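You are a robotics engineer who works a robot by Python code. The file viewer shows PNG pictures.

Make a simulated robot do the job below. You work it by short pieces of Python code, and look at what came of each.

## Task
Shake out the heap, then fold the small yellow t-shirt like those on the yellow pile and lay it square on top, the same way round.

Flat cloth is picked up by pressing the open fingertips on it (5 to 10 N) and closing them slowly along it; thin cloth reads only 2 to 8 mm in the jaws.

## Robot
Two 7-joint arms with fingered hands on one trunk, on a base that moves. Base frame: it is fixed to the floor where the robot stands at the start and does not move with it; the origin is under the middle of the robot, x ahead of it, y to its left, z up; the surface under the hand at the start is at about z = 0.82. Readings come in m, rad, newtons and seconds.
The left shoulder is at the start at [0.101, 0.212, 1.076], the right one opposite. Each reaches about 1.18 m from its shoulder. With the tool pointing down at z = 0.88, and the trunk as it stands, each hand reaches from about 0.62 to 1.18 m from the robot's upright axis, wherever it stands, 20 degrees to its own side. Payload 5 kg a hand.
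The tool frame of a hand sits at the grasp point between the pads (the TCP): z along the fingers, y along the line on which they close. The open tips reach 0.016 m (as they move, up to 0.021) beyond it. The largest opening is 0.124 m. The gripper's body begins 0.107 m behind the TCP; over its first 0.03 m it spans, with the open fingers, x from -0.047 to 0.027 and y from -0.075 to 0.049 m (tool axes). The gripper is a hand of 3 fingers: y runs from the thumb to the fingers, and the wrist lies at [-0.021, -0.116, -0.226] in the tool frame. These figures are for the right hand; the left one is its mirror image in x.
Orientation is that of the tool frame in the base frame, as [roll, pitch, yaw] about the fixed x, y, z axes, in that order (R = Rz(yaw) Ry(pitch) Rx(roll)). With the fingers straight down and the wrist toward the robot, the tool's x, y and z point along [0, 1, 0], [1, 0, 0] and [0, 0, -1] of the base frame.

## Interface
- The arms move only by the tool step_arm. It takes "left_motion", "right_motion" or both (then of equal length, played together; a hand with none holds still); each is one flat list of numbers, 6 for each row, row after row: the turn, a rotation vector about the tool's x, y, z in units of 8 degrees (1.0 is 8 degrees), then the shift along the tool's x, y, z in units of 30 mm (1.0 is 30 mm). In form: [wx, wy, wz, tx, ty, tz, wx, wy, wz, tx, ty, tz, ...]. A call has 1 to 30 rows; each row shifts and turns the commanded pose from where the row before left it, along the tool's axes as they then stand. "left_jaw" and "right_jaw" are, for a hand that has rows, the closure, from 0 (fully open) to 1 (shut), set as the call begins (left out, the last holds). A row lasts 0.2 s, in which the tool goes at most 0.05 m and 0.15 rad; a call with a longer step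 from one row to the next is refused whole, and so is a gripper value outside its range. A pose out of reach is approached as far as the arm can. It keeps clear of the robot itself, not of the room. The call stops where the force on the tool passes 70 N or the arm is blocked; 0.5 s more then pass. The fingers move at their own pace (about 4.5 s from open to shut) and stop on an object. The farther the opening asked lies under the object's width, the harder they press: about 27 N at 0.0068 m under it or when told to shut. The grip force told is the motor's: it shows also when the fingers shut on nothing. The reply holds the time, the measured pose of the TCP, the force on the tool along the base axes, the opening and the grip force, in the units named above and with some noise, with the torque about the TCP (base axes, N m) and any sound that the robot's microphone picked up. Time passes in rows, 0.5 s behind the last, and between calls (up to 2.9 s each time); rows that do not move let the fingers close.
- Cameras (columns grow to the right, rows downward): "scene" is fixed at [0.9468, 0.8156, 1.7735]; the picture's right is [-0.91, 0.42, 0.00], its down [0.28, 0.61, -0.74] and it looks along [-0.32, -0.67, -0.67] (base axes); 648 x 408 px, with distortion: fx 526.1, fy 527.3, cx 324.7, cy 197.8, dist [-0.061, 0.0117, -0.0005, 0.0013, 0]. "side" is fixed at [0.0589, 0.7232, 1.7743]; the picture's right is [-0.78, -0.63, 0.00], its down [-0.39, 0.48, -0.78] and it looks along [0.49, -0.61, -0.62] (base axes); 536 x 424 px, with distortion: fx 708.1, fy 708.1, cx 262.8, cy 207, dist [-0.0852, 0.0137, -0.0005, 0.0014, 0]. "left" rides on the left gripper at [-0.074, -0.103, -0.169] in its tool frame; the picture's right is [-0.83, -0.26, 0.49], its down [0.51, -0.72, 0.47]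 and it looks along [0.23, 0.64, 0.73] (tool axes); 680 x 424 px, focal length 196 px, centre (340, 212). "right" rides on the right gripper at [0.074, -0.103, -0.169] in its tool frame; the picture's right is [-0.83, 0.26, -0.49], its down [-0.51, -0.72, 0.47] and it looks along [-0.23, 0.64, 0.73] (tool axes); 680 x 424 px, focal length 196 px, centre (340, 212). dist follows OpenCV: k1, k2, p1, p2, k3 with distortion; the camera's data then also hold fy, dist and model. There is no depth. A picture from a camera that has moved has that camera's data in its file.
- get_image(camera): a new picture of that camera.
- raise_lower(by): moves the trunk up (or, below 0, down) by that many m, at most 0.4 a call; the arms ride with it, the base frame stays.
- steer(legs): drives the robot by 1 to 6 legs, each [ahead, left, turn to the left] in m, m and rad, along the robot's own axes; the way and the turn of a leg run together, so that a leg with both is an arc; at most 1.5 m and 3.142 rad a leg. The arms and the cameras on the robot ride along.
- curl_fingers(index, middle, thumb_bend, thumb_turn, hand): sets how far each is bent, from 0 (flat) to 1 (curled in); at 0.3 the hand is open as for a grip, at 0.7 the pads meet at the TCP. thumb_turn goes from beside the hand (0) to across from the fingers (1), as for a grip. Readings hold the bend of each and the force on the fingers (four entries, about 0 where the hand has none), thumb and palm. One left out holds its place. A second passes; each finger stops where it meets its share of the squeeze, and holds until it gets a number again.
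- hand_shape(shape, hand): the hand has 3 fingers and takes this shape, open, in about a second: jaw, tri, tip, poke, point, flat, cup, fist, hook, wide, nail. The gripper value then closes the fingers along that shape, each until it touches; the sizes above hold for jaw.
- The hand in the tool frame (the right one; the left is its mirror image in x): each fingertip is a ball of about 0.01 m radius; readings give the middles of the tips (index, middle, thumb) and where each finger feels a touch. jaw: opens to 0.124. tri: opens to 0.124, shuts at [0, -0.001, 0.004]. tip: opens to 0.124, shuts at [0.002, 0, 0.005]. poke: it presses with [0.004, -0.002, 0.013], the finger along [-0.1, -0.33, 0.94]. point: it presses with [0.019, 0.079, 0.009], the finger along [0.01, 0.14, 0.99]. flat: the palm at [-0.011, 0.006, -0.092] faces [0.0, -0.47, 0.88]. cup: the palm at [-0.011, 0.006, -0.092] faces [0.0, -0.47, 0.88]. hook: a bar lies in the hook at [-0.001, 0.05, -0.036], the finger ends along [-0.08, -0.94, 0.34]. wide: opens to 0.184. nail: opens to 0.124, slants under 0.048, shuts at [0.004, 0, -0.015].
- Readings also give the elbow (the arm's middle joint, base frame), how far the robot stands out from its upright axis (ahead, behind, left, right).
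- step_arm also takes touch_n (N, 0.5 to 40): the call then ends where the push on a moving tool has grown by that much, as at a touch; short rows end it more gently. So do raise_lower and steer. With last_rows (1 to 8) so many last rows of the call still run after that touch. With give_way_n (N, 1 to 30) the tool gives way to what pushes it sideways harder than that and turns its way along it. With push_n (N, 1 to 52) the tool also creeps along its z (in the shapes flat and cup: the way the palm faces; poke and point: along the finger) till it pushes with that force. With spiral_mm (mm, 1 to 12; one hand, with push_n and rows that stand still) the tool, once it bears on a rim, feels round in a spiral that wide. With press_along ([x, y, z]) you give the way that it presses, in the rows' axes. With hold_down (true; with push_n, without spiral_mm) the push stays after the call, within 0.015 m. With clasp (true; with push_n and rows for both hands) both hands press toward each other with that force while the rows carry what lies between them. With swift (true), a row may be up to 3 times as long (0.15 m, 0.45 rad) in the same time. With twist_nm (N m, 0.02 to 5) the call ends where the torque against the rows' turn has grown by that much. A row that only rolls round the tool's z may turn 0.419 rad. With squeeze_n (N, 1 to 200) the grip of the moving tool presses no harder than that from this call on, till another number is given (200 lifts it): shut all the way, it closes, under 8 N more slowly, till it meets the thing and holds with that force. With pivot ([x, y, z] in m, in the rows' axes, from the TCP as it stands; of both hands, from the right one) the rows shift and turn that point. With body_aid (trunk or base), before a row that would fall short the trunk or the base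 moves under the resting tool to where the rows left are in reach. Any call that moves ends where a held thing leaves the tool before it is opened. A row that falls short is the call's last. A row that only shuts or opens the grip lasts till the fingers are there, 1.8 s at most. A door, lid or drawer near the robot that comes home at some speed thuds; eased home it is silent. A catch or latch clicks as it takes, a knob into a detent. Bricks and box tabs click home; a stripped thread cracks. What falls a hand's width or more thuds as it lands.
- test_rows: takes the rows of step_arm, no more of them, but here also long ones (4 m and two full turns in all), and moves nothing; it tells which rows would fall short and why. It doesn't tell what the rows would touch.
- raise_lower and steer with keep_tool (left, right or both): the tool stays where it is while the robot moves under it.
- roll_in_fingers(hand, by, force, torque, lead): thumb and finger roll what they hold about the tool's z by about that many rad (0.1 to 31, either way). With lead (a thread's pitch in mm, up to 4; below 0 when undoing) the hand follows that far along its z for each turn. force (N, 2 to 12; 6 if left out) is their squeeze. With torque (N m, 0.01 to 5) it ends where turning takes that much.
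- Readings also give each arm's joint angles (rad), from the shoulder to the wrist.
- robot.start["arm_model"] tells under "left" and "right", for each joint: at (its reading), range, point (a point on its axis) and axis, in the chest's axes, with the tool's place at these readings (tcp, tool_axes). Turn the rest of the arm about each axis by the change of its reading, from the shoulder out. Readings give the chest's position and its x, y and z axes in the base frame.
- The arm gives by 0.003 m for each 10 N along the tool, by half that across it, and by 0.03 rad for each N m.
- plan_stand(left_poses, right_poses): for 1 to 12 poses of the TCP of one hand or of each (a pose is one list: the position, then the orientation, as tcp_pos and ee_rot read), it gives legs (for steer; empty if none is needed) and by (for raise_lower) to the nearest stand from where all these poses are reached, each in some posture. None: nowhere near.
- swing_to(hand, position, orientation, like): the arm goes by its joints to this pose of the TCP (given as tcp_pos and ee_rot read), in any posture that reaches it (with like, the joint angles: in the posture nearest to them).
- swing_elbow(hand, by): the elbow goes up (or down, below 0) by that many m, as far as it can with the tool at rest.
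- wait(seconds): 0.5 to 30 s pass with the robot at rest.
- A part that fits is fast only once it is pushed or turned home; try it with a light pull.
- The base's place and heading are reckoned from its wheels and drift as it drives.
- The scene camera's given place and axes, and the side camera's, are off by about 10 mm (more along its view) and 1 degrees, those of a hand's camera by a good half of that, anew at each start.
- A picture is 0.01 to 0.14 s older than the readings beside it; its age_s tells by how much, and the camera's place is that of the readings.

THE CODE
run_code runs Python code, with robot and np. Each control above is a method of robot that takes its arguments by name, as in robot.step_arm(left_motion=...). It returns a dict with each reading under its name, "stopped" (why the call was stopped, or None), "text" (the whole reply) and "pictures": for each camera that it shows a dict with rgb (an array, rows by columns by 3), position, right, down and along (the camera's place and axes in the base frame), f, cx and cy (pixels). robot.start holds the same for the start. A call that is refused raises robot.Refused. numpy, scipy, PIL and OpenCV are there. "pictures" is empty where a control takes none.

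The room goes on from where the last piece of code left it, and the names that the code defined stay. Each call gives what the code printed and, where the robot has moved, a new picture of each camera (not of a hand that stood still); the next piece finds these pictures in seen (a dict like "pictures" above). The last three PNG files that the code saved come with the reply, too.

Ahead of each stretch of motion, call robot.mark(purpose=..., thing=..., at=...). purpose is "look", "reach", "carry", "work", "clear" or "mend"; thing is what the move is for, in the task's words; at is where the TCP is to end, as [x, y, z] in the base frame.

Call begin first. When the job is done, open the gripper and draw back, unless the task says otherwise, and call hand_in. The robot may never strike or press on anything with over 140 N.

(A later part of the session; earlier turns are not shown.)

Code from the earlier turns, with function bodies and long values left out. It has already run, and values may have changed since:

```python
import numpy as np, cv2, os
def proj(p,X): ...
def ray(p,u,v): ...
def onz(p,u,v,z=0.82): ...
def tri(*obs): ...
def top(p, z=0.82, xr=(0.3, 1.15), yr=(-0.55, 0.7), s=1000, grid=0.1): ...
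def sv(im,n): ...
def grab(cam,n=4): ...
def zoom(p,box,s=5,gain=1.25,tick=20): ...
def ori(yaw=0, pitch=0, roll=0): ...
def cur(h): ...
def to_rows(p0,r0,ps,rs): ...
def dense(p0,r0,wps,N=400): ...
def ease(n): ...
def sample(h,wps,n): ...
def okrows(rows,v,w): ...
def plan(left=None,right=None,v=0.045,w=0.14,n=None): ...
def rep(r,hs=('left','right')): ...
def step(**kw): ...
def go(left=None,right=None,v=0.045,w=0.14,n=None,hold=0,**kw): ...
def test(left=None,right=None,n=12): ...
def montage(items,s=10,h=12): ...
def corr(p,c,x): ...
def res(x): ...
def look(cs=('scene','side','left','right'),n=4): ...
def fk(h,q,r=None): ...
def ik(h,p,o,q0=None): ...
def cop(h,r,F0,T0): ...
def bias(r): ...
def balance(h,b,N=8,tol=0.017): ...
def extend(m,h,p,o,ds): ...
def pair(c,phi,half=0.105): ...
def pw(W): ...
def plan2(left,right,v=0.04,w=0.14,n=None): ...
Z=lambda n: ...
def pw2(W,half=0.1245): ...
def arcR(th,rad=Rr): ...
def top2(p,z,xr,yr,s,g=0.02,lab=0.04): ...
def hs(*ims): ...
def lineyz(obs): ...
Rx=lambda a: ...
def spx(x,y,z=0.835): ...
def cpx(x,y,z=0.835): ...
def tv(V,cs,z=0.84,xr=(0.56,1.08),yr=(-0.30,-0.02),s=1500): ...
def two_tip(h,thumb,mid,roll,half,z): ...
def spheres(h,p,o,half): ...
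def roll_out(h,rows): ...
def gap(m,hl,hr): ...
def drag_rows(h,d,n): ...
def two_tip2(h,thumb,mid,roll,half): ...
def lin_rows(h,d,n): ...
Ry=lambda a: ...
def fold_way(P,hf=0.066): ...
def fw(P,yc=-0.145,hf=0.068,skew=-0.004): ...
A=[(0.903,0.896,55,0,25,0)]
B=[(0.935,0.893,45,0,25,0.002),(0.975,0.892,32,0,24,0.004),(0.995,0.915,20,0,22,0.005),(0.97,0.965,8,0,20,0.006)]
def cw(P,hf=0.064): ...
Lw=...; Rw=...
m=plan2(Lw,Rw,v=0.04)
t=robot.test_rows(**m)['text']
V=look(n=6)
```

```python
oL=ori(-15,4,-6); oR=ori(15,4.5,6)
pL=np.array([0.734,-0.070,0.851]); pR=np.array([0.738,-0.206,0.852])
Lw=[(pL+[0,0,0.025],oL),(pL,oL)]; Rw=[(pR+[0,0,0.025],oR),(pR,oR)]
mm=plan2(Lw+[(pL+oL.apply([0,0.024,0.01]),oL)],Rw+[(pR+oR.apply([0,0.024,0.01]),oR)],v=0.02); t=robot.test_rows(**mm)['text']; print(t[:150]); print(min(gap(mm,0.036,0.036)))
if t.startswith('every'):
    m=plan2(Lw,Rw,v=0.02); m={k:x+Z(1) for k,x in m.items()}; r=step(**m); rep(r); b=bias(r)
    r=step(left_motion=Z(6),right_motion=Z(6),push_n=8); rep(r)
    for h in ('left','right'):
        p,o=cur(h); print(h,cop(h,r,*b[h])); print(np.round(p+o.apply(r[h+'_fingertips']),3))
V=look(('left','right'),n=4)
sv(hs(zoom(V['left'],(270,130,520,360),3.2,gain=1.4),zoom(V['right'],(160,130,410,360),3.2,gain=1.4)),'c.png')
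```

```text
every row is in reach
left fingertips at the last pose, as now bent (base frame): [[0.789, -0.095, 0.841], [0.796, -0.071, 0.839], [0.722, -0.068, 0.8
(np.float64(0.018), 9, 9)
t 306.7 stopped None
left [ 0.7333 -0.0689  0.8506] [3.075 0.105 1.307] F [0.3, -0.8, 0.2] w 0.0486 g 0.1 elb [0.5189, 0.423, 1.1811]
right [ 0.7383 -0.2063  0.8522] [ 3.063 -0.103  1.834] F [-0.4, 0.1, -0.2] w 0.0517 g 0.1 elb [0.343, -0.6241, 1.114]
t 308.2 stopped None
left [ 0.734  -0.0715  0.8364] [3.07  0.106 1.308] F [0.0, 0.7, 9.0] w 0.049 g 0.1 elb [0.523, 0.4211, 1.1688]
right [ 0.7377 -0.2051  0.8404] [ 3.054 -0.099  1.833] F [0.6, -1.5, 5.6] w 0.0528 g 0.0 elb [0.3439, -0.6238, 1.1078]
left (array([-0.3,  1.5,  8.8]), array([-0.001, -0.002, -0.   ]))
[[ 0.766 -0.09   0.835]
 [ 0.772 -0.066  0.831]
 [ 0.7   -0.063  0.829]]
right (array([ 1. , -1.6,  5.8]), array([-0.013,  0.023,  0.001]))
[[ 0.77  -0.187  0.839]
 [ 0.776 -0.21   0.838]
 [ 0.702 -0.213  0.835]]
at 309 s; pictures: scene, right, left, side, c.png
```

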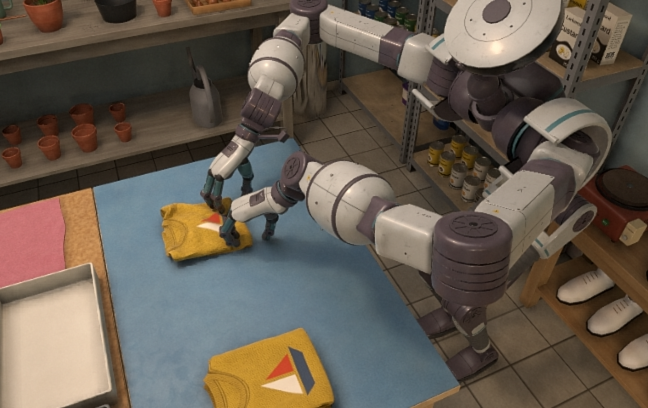

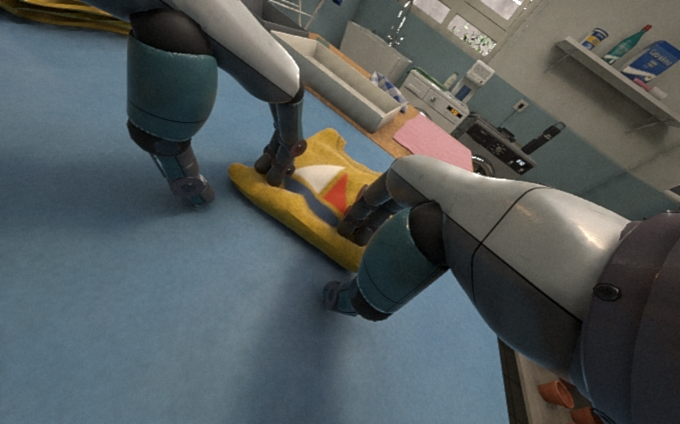

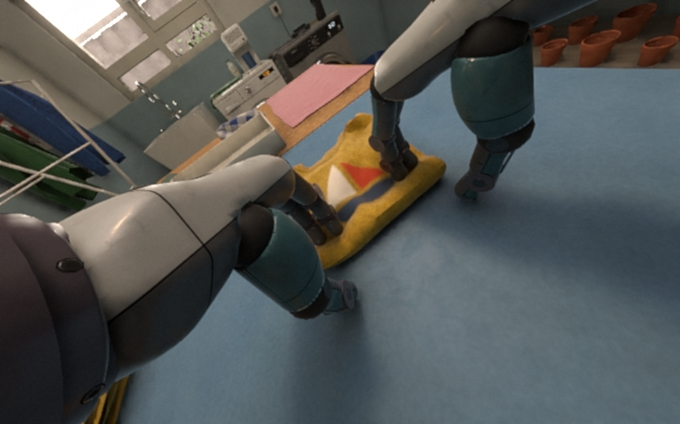

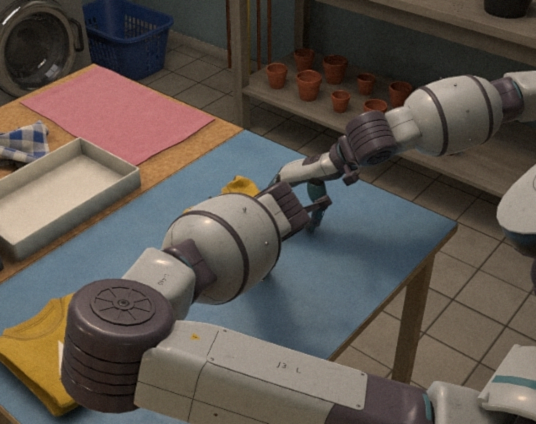

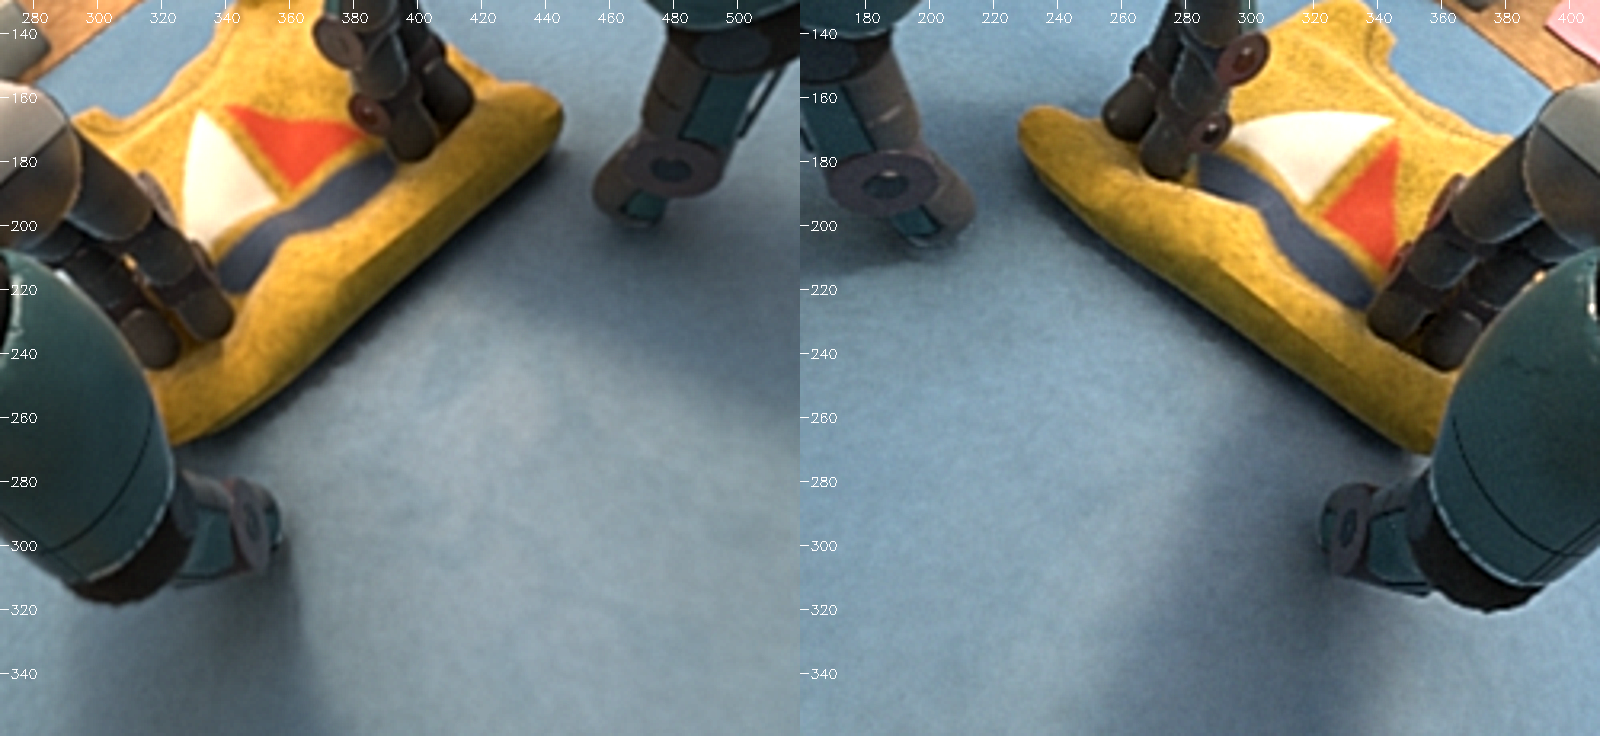

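```python
dl=0.02*np.array([np.cos(np.radians(-13)),np.sin(np.radians(-13)),0]); dr=dl*[1,-1,1]
rl=lin_rows('left',dl,8)+Z(3); rr=lin_rows('right',dr,8)+Z(3); rr[0]=-0.1
r=step(left_motion=rl,right_motion=rr,push_n=8,left_jaw=1.0,right_jaw=1.0); rep(r)
G={h:cur(h) for h in ('left','right')}
V=look(n=4); sv(tv(V,('scene','left','right'),z=0.85,xr=(0.66,1.0),yr=(-0.28,0.0),s=1600),'a.png')
robot.mark(purpose='carry',thing='folded small yellow t-shirt onto the yellow pile',at=[0.75,0.38,0.885])
pl,ol=G['left']; pr,or_=G['right']
Lw=[(pl+[0.001,0.001,0.025],ol),(pl+[0.012,0.002,0.075],Ry(10)*ori(-14,0,-8))]
Rw=[(pr+[0.001,-0.001,0.023],or_),(pr+[0.012,-0.002,0.071],Ry(10)*ori(14,0,8))]
m=plan2(Lw,Rw,v=0.022); t=robot.test_rows(**m)['text']; print(t[:100],min(gap(m,0.01,0.01)))
if t.startswith('every') and min(r['left_gripper_force'],r['right_gripper_force'])>15:
    r=step(**m); rep(r)
V=look(n=4)
sv(hs(zoom(V['left'],(250,130,520,400),3,gain=1.4),zoom(V['right'],(160,130,430,400),3,gain=1.4)),'c.png')
sv(zoom(V['scene'],(140,160,300,280),7),'b.png')
```

```text
t 314.9 stopped None
left [ 0.7533 -0.0761  0.8372] [3.063 0.106 1.308] F [-0.3, -0.8, 8.9] w 0.0 g 9.1 elb [0.527, 0.4139, 1.165]
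right [ 0.7577 -0.1998  0.8415] [ 3.045 -0.101  1.834] F [0.5, 1.0, 6.4] w 0.0043 g 26.7 elb [0.3579, -0.6161, 1.1079]
every row is in reach
left fingertips at the last pose, as now bent (base frame): [[0.773, -0.088, 0 (np.float64(0.021), 9, 9)
at 317 s; pictures: scene, right, left, side, a.png, c.png, b.png
```

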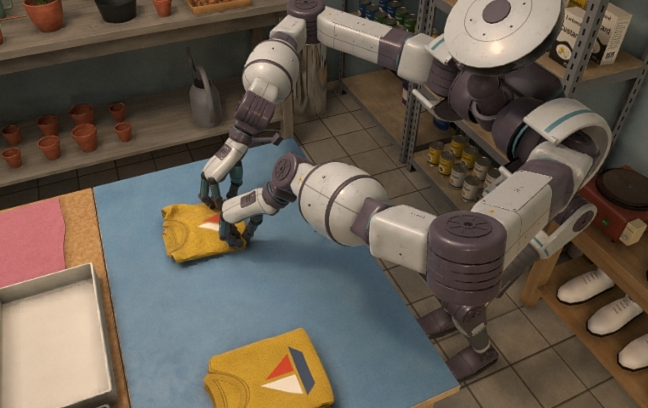

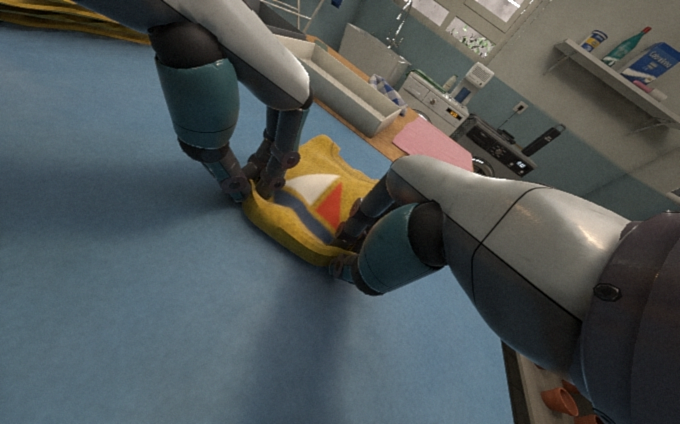

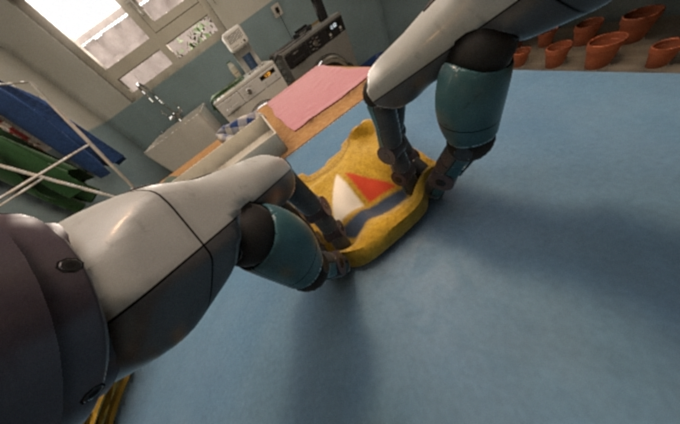

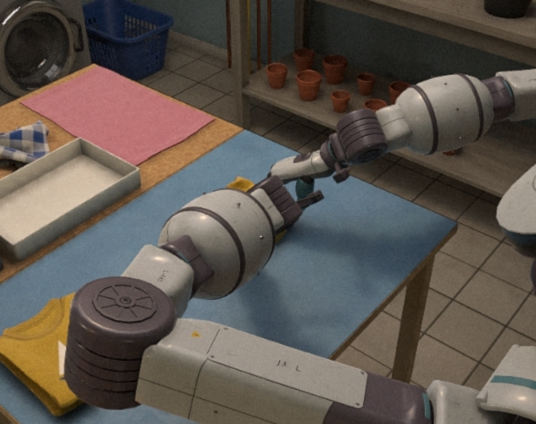

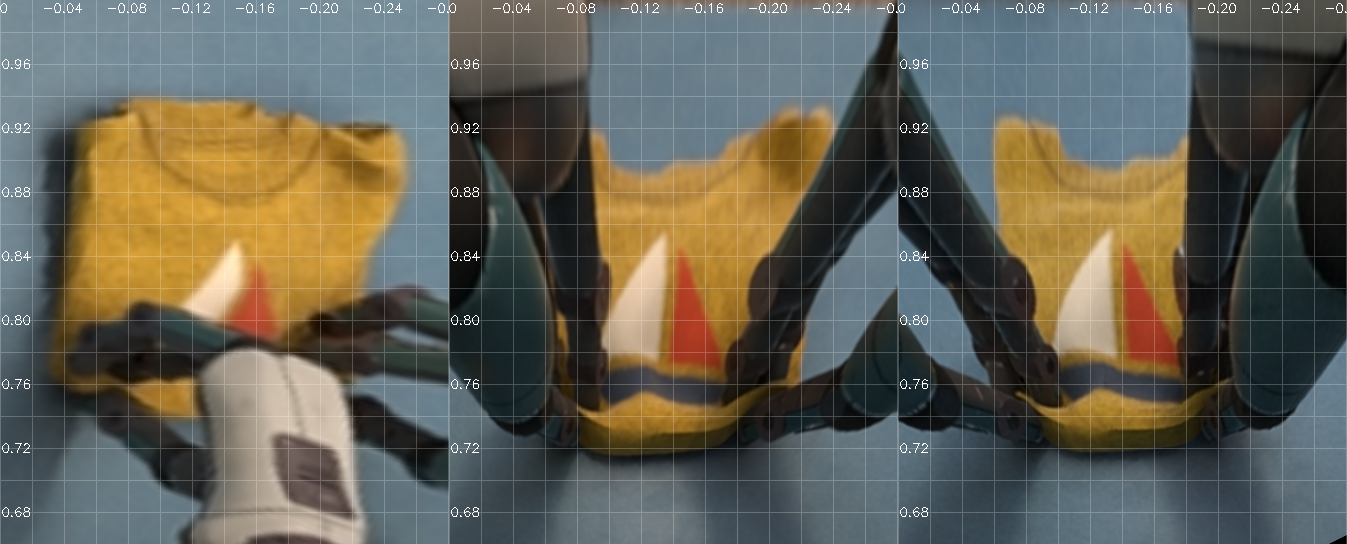

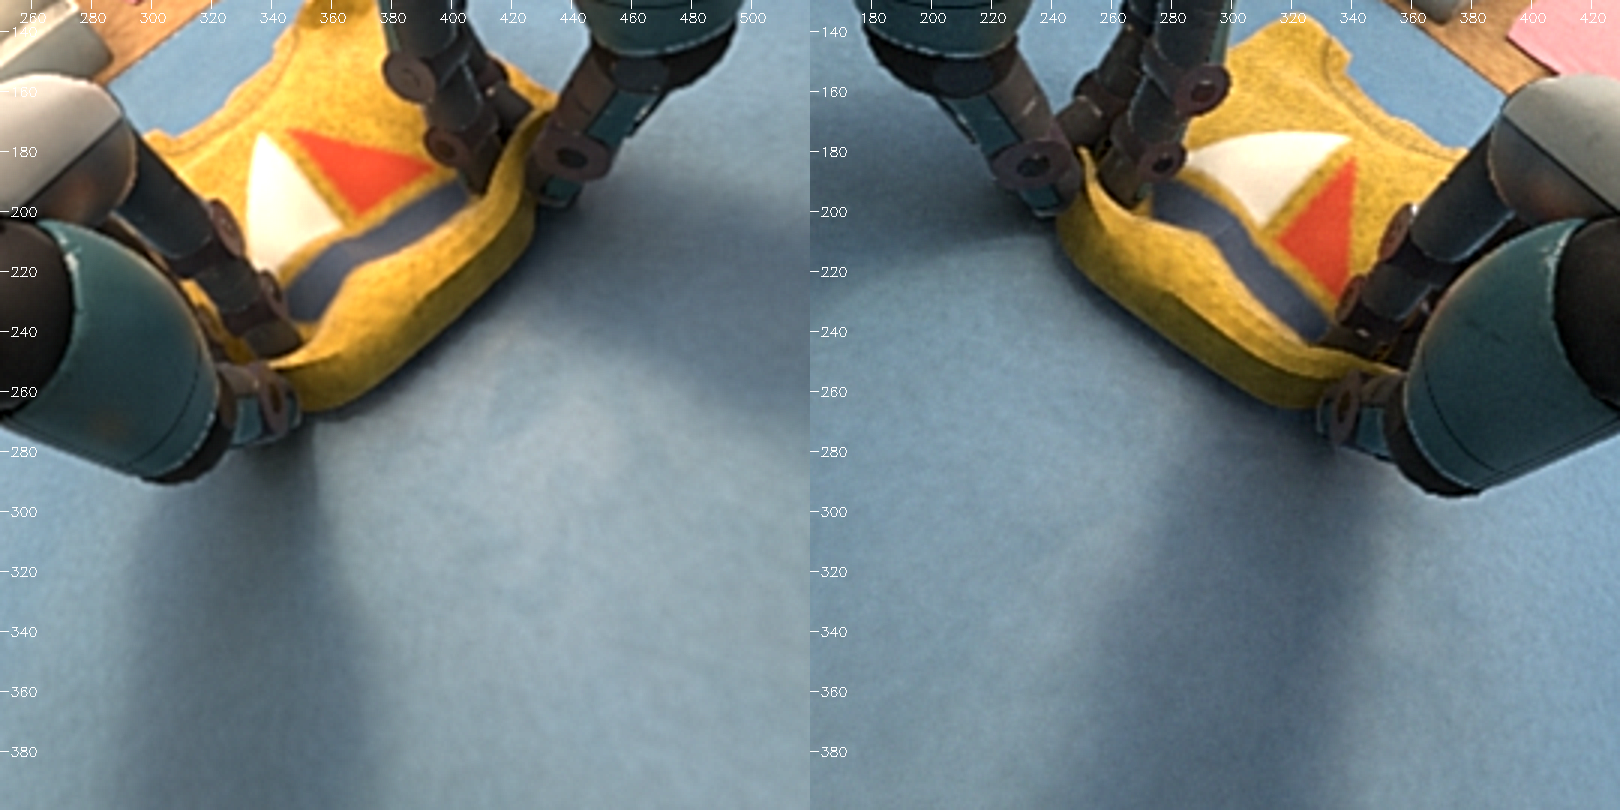

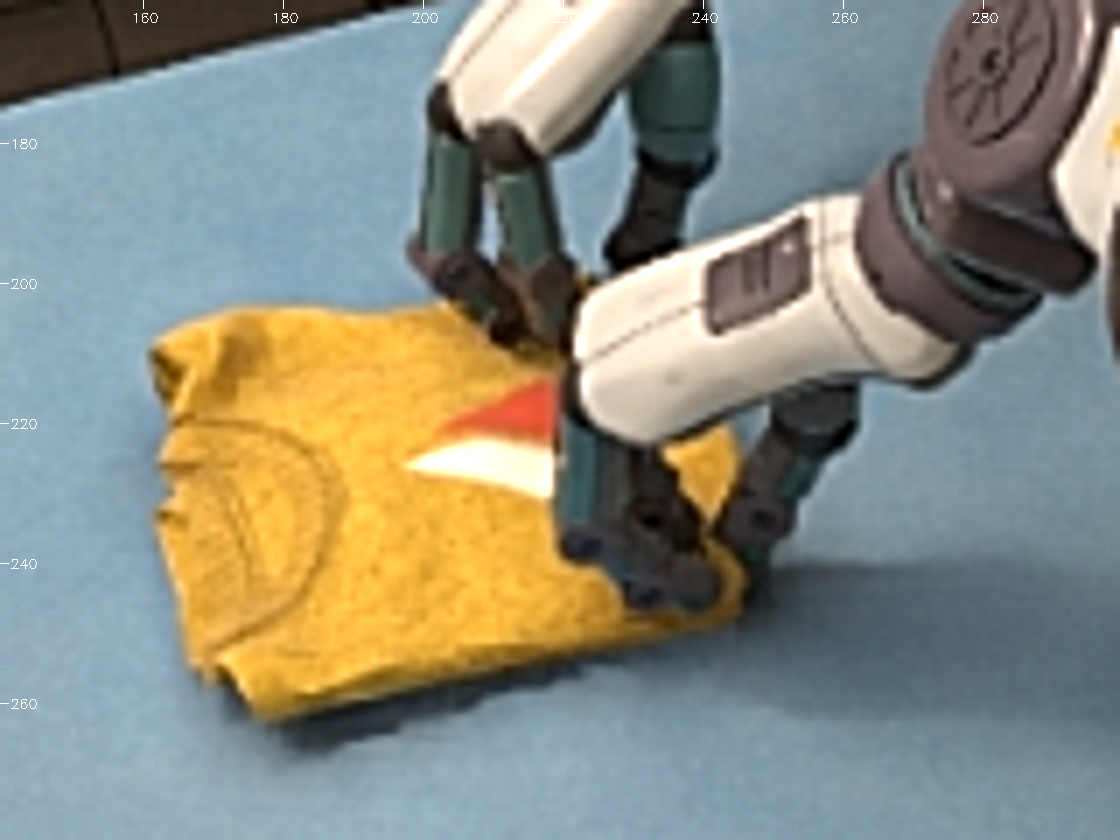

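```python
r=step(**m); rep(r); print(r['left_fingertips'],r['right_fingertips'],r['left_bend'],r['right_bend'])
V=look(n=4)
sv(hs(zoom(V['left'],(250,130,520,400),3,gain=1.4),zoom(V['right'],(160,130,430,400),3,gain=1.4)),'c.png')
sv(zoom(V['scene'],(140,160,300,280),7),'b.png')
```

```text
t 318.2 stopped None
left [ 0.7664 -0.0749  0.9078] [-2.966  0.177  1.352] F [0.0, -1.0, 0.4] w 0.0 g 26.7 elb [0.524, 0.403, 1.199]
right [ 0.7703 -0.2028  0.9069] [-2.961 -0.182  1.787] F [-0.4, 0.2, -0.5] w 0.0024 g 26.8 elb [0.391, -0.587, 1.1469]
[[-0.0112, 0.011, 0.0047], [0.0162, 0.007, 0.0048], [0.0001, -0.0076, 0.0029]] [[0.0089, 0.0092, 0.0044], [-0.0165, 0.0132, 0.0037], [-0.0005, -0.0117, 0.0042]] [0.68, 0.71, 0.7, 1.0] [0.69, 0.7, 0.7, 1.0]
at 319 s; pictures: scene, right, left, side, c.png, b.png
```

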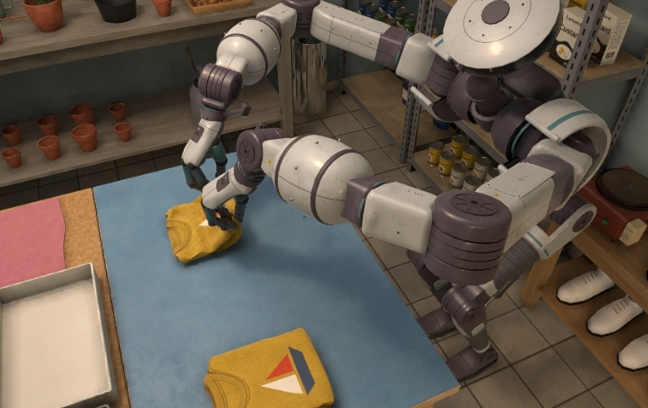

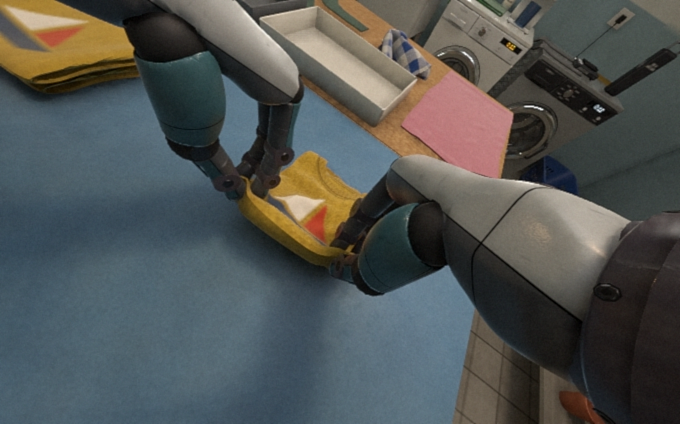

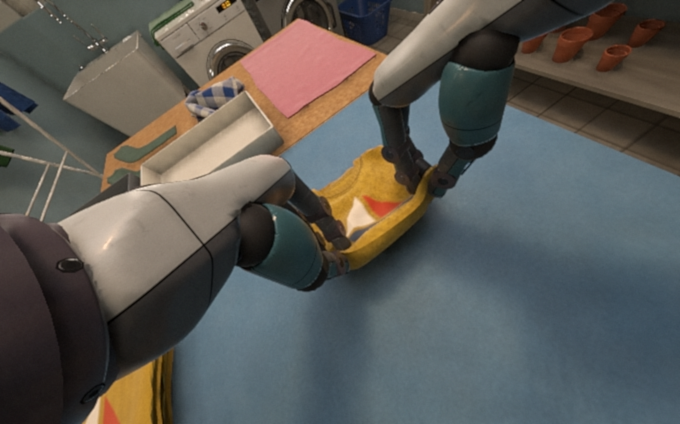

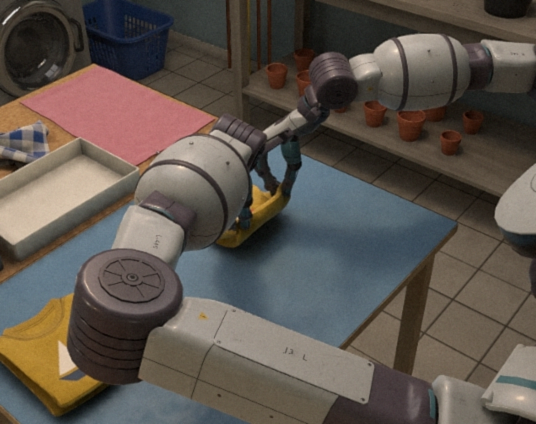

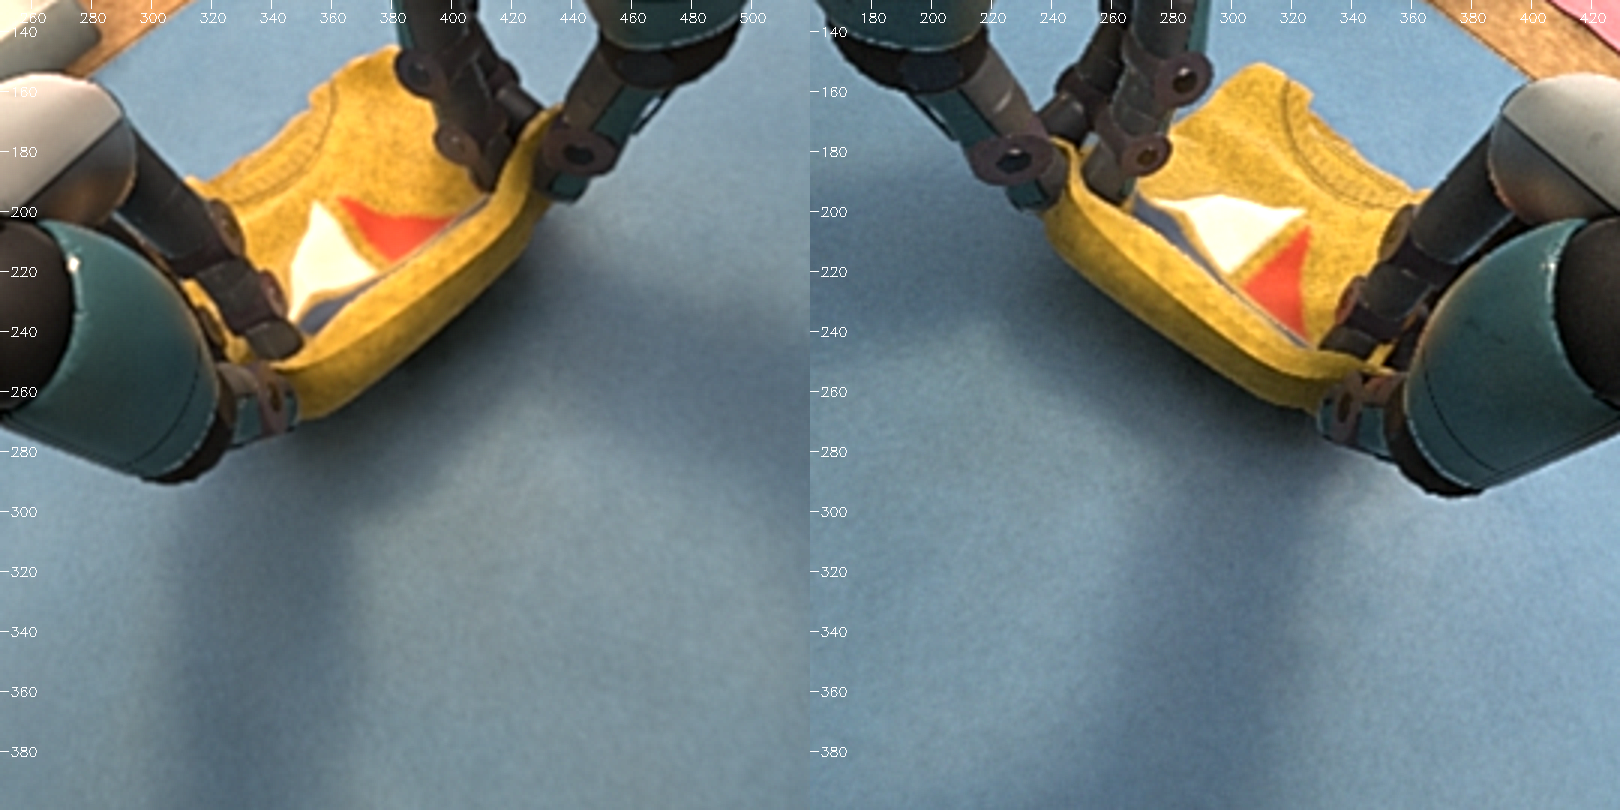

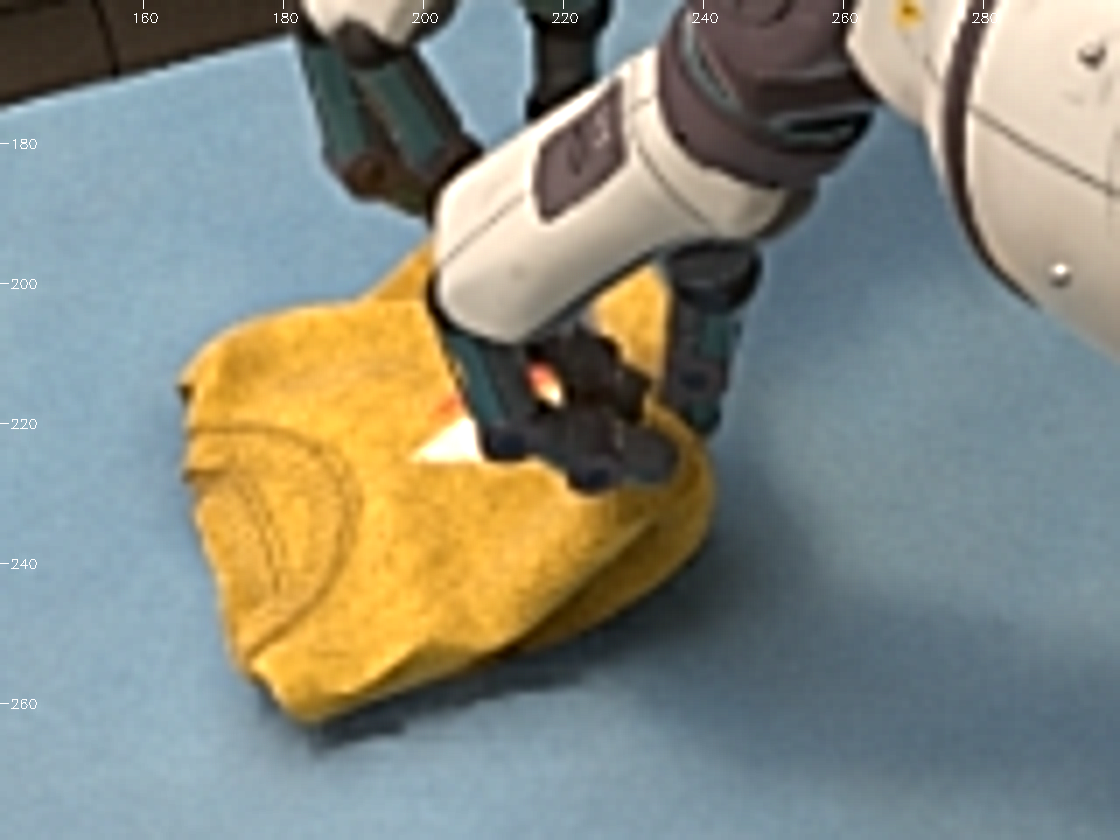

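```python
P=[(0.80,-0.139,0.985,15,-13,-9,13,9),(0.845,-0.137,1.05,18,-13,-9,14,11),(0.875,-0.09,1.09,19,-12,-9,15,13),(0.895,0.10,1.10,19,-12,-8,15,15),(0.905,0.27,1.10,19,-12,-8,15,16),(0.907,0.314,1.095,19,-12,-8,15,16)]
Lw,Rw=cw(P,hf=0.0645)
for w in Rw: w[0][0]+=0.002
m=plan2(Lw,Rw,v=0.028); t=robot.test_rows(**plan2(Lw,Rw,n=24))['text']; print(t[:100],len(m['left_motion'])//6,min(gap(m,0.01,0.01)))
if t.startswith('every'):
    N=len(m['left_motion'])//6
    if N>30: m=plan2(Lw,Rw,n=30); print(np.abs(np.array(m['left_motion']).reshape(-1,6)[:,3:]).max()*0.03)
    r=step(**m); rep(r)
V=look(n=4)
sv(hs(zoom(V['left'],(230,130,520,424),2.7,gain=1.4),zoom(V['right'],(160,130,450,424),2.7,gain=1.4)),'c.png')
sv(hs(zoom(V['scene'],(120,240,350,408),4),zoom(V['side'],(0,200,170,424),3)),'b.png')
```

```text
every row is in reach
left fingertips at the last pose, as now bent (base frame): [[0.913, 0.365, 1. 31 (np.float64(0.028), 9, 9)
0.027956912089211056
t 326.3 stopped None
left [0.9074 0.3792 1.0948] [-2.808  0.202  1.423] F [0.3, -0.5, 0.6] w 0.0 g 26.6 elb [0.461, 0.5011, 1.2088]
right [0.9082 0.2514 1.0956] [-2.805 -0.346  1.732] F [-0.4, 0.7, -0.4] w 0.0023 g 27.2 elb [0.5489, -0.122, 1.2229]
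at 327 s; pictures: scene, right, left, side, c.png, b.png
```

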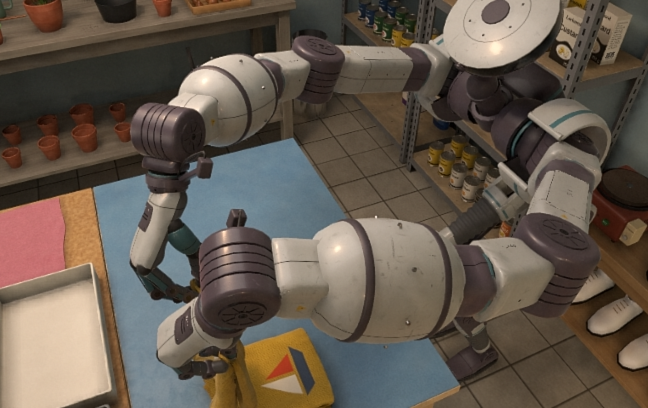

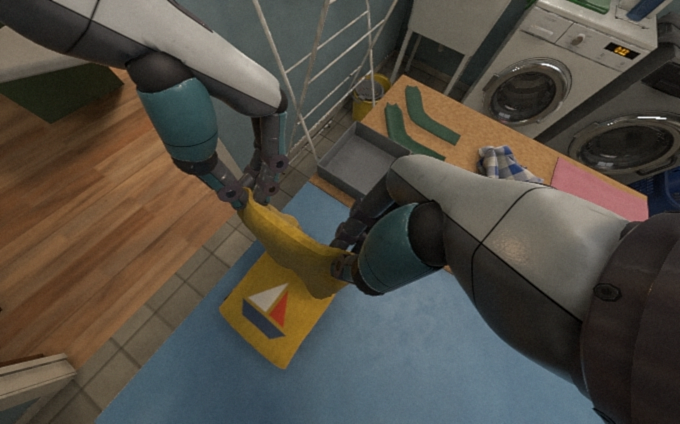

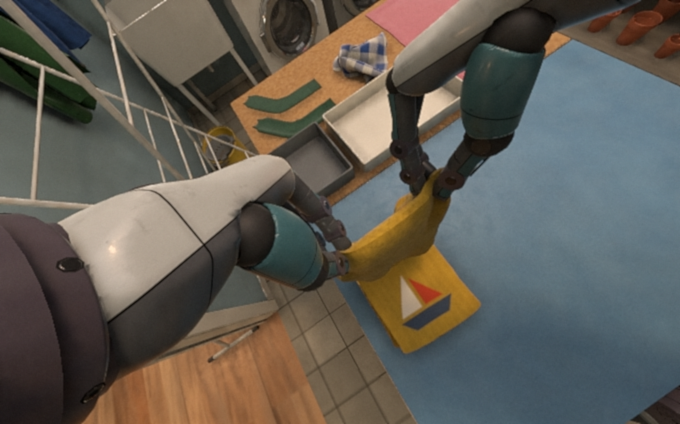

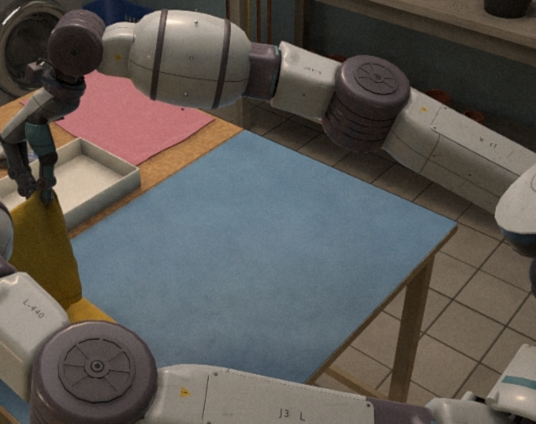

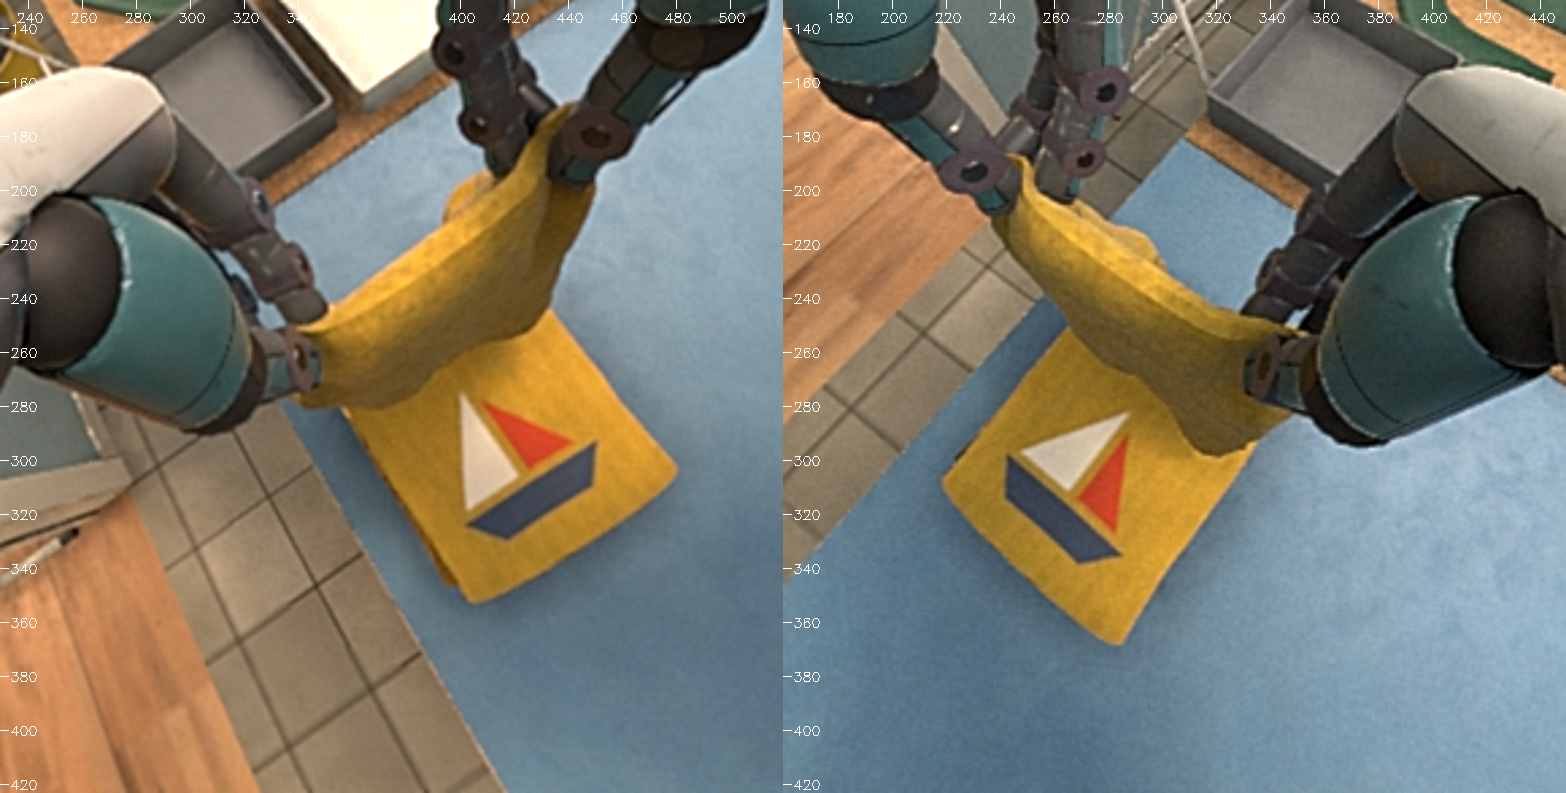

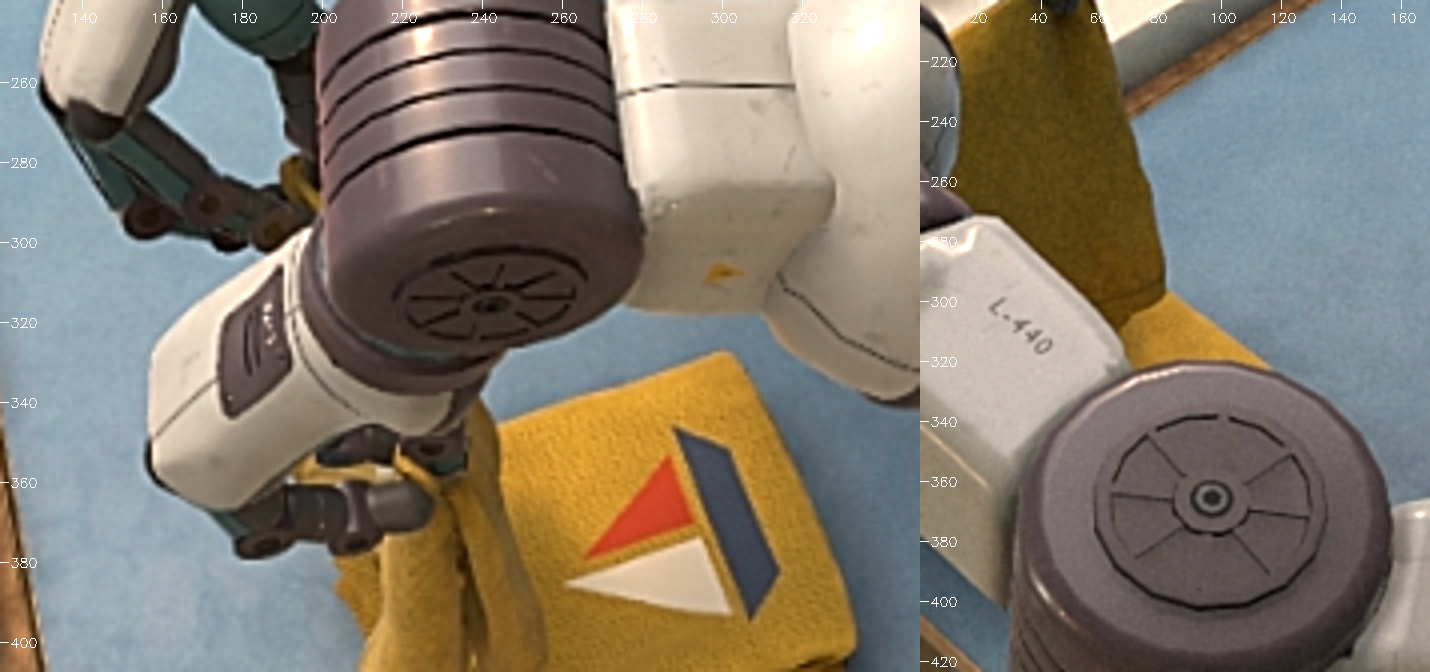

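```python
V=look(n=8)
S=V['side'];L=V['left'];R=V['right'];C=V['scene']
print('hem R corner',tri((S,81,297),(L,427,250),(R,321,298)))
print('hem L',tri((L,372,279),(R,281,266)))
for n,obs in [('sail',[(L,401,275),(R,288,282),(C,260.5,385)]),('hullL',[(L,402.5,323.5),(R,242.5,298),(C,307,394)]),('hullR',[(L,450,293),(R,285,335),(C,288,346)]),('cornerR',[(L,480,303),(R,283,368),(C,301,328)]),('cornerL',[(L,405,353),(R,219,308),(C,333,399)])]:
    print(n,tri(*obs))
sv(tv(V,('scene','left','right'),z=0.857,xr=(0.68,1.0),yr=(0.19,0.45),s=2000),'a.png')
sv(zoom(C,(180,330,290,408),9),'b.png')
```

```text
hem R corner (array([0.85735689, 0.2517469 , 0.89514883]), [array([-0.1,  0.8]), array([ 1.5, -1.5]), array([-1.4, -1. ])])
hem L (array([0.86616327, 0.38019027, 0.77118679]), [array([2.3, 2.3]), array([ 1.4, -2.9])])
sail (array([0.84444139, 0.32316899, 0.8624298 ]), [array([0.2, 0.7]), array([ 0.4, -0.4]), array([-0.2, -0.1])])
hullL (array([0.77298124, 0.37639344, 0.86715261]), [array([0.5, 1.5]), array([ 0.8, -0.6]), array([-0.5,  0. ])])
hullR (array([0.7685898 , 0.26771264, 0.86544803]), [array([1.2, 1.1]), array([ 0.4, -0.7]), array([-0.5,  0.3])])
cornerR (array([0.72812136, 0.23734384, 0.86408451]), [array([0.9, 1.7]), array([ 1.1, -1.3]), array([-0.2, -0.1])])
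cornerL (array([0.73276309, 0.40256077, 0.86243435]), [array([0.4, 0.8]), array([0.1, 0.1]), array([-0.6,  0.4])])
at 327 s; pictures: a.png, b.png
```

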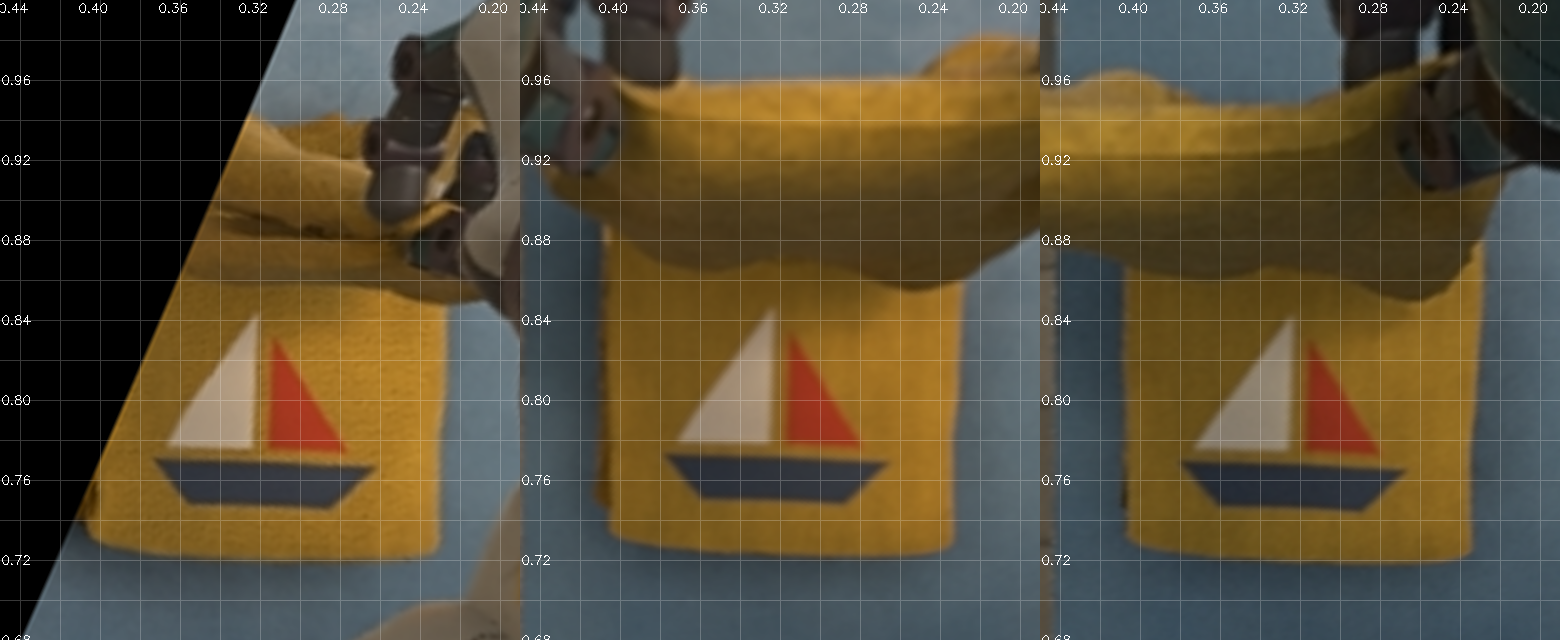

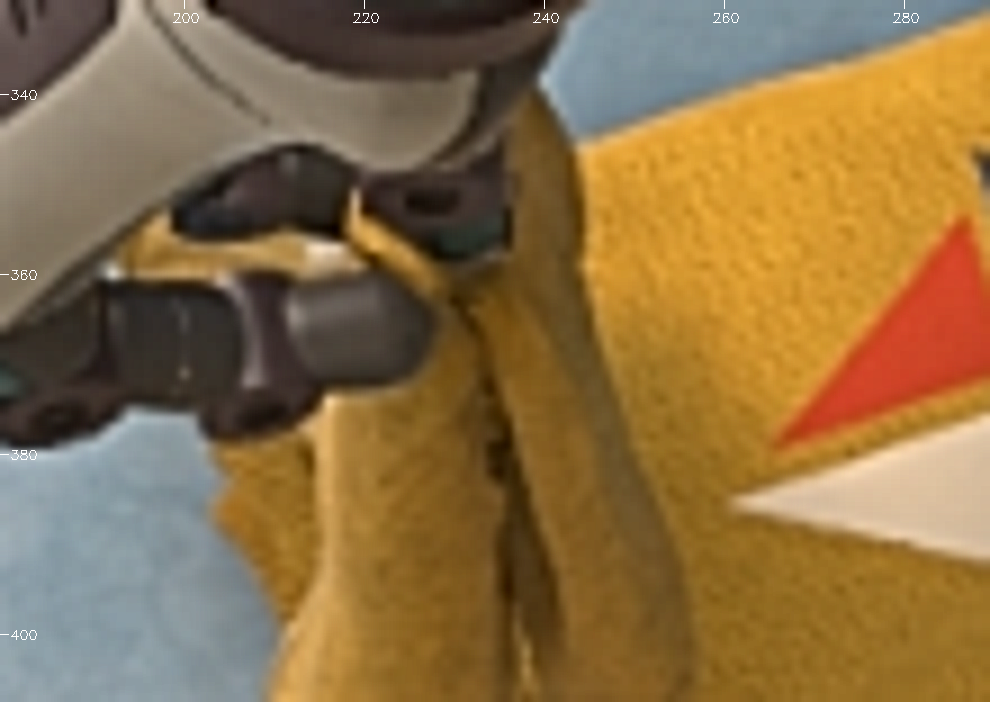

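```python
Lw,Rw=cw([(0.925,0.313,1.087,6,-12,-8,15,15),(0.94,0.312,1.076,-8,-12,-8,15,14)],hf=0.0645)
for w in Rw: w[0][0]-=0.001
m=plan2(Lw,Rw,v=0.015,w=0.09); t=robot.test_rows(**m)['text']; print(t[:100],len(m['left_motion'])//6,min(gap(m,0.01,0.01)))
if t.startswith('every'):
    r=step(**m); rep(r)
V=look(n=6)
sv(hs(zoom(V['left'],(250,130,520,424),2.7,gain=1.4),zoom(V['right'],(160,130,430,424),2.7,gain=1.4)),'c.png')
sv(hs(zoom(V['scene'],(120,280,350,408),5),zoom(V['side'],(0,200,170,424),3)),'b.png')
sv(tv(V,('scene','left','right'),z=0.87,xr=(0.68,1.04),yr=(0.19,0.45),s=1900),'a.png')
```

```text
every row is in reach
left fingertips at the last pose, as now bent (base frame): [[0.948, 0.362, 1. 7 (np.float64(0.045), 9, 9)
t 329.3 stopped None
left [0.9391 0.3755 1.0754] [3.003 0.106 1.345] F [0.6, -0.9, -0.4] w 0.0 g 26.9 elb [0.396, 0.5781, 1.1711]
right [0.9381 0.2474 1.076 ] [ 3.006 -0.213  1.86 ] F [-0.4, 0.4, -0.6] w 0.0023 g 27.4 elb [0.5469, -0.207, 1.253]
at 330 s; pictures: scene, right, left, side, c.png, b.png, a.png
```

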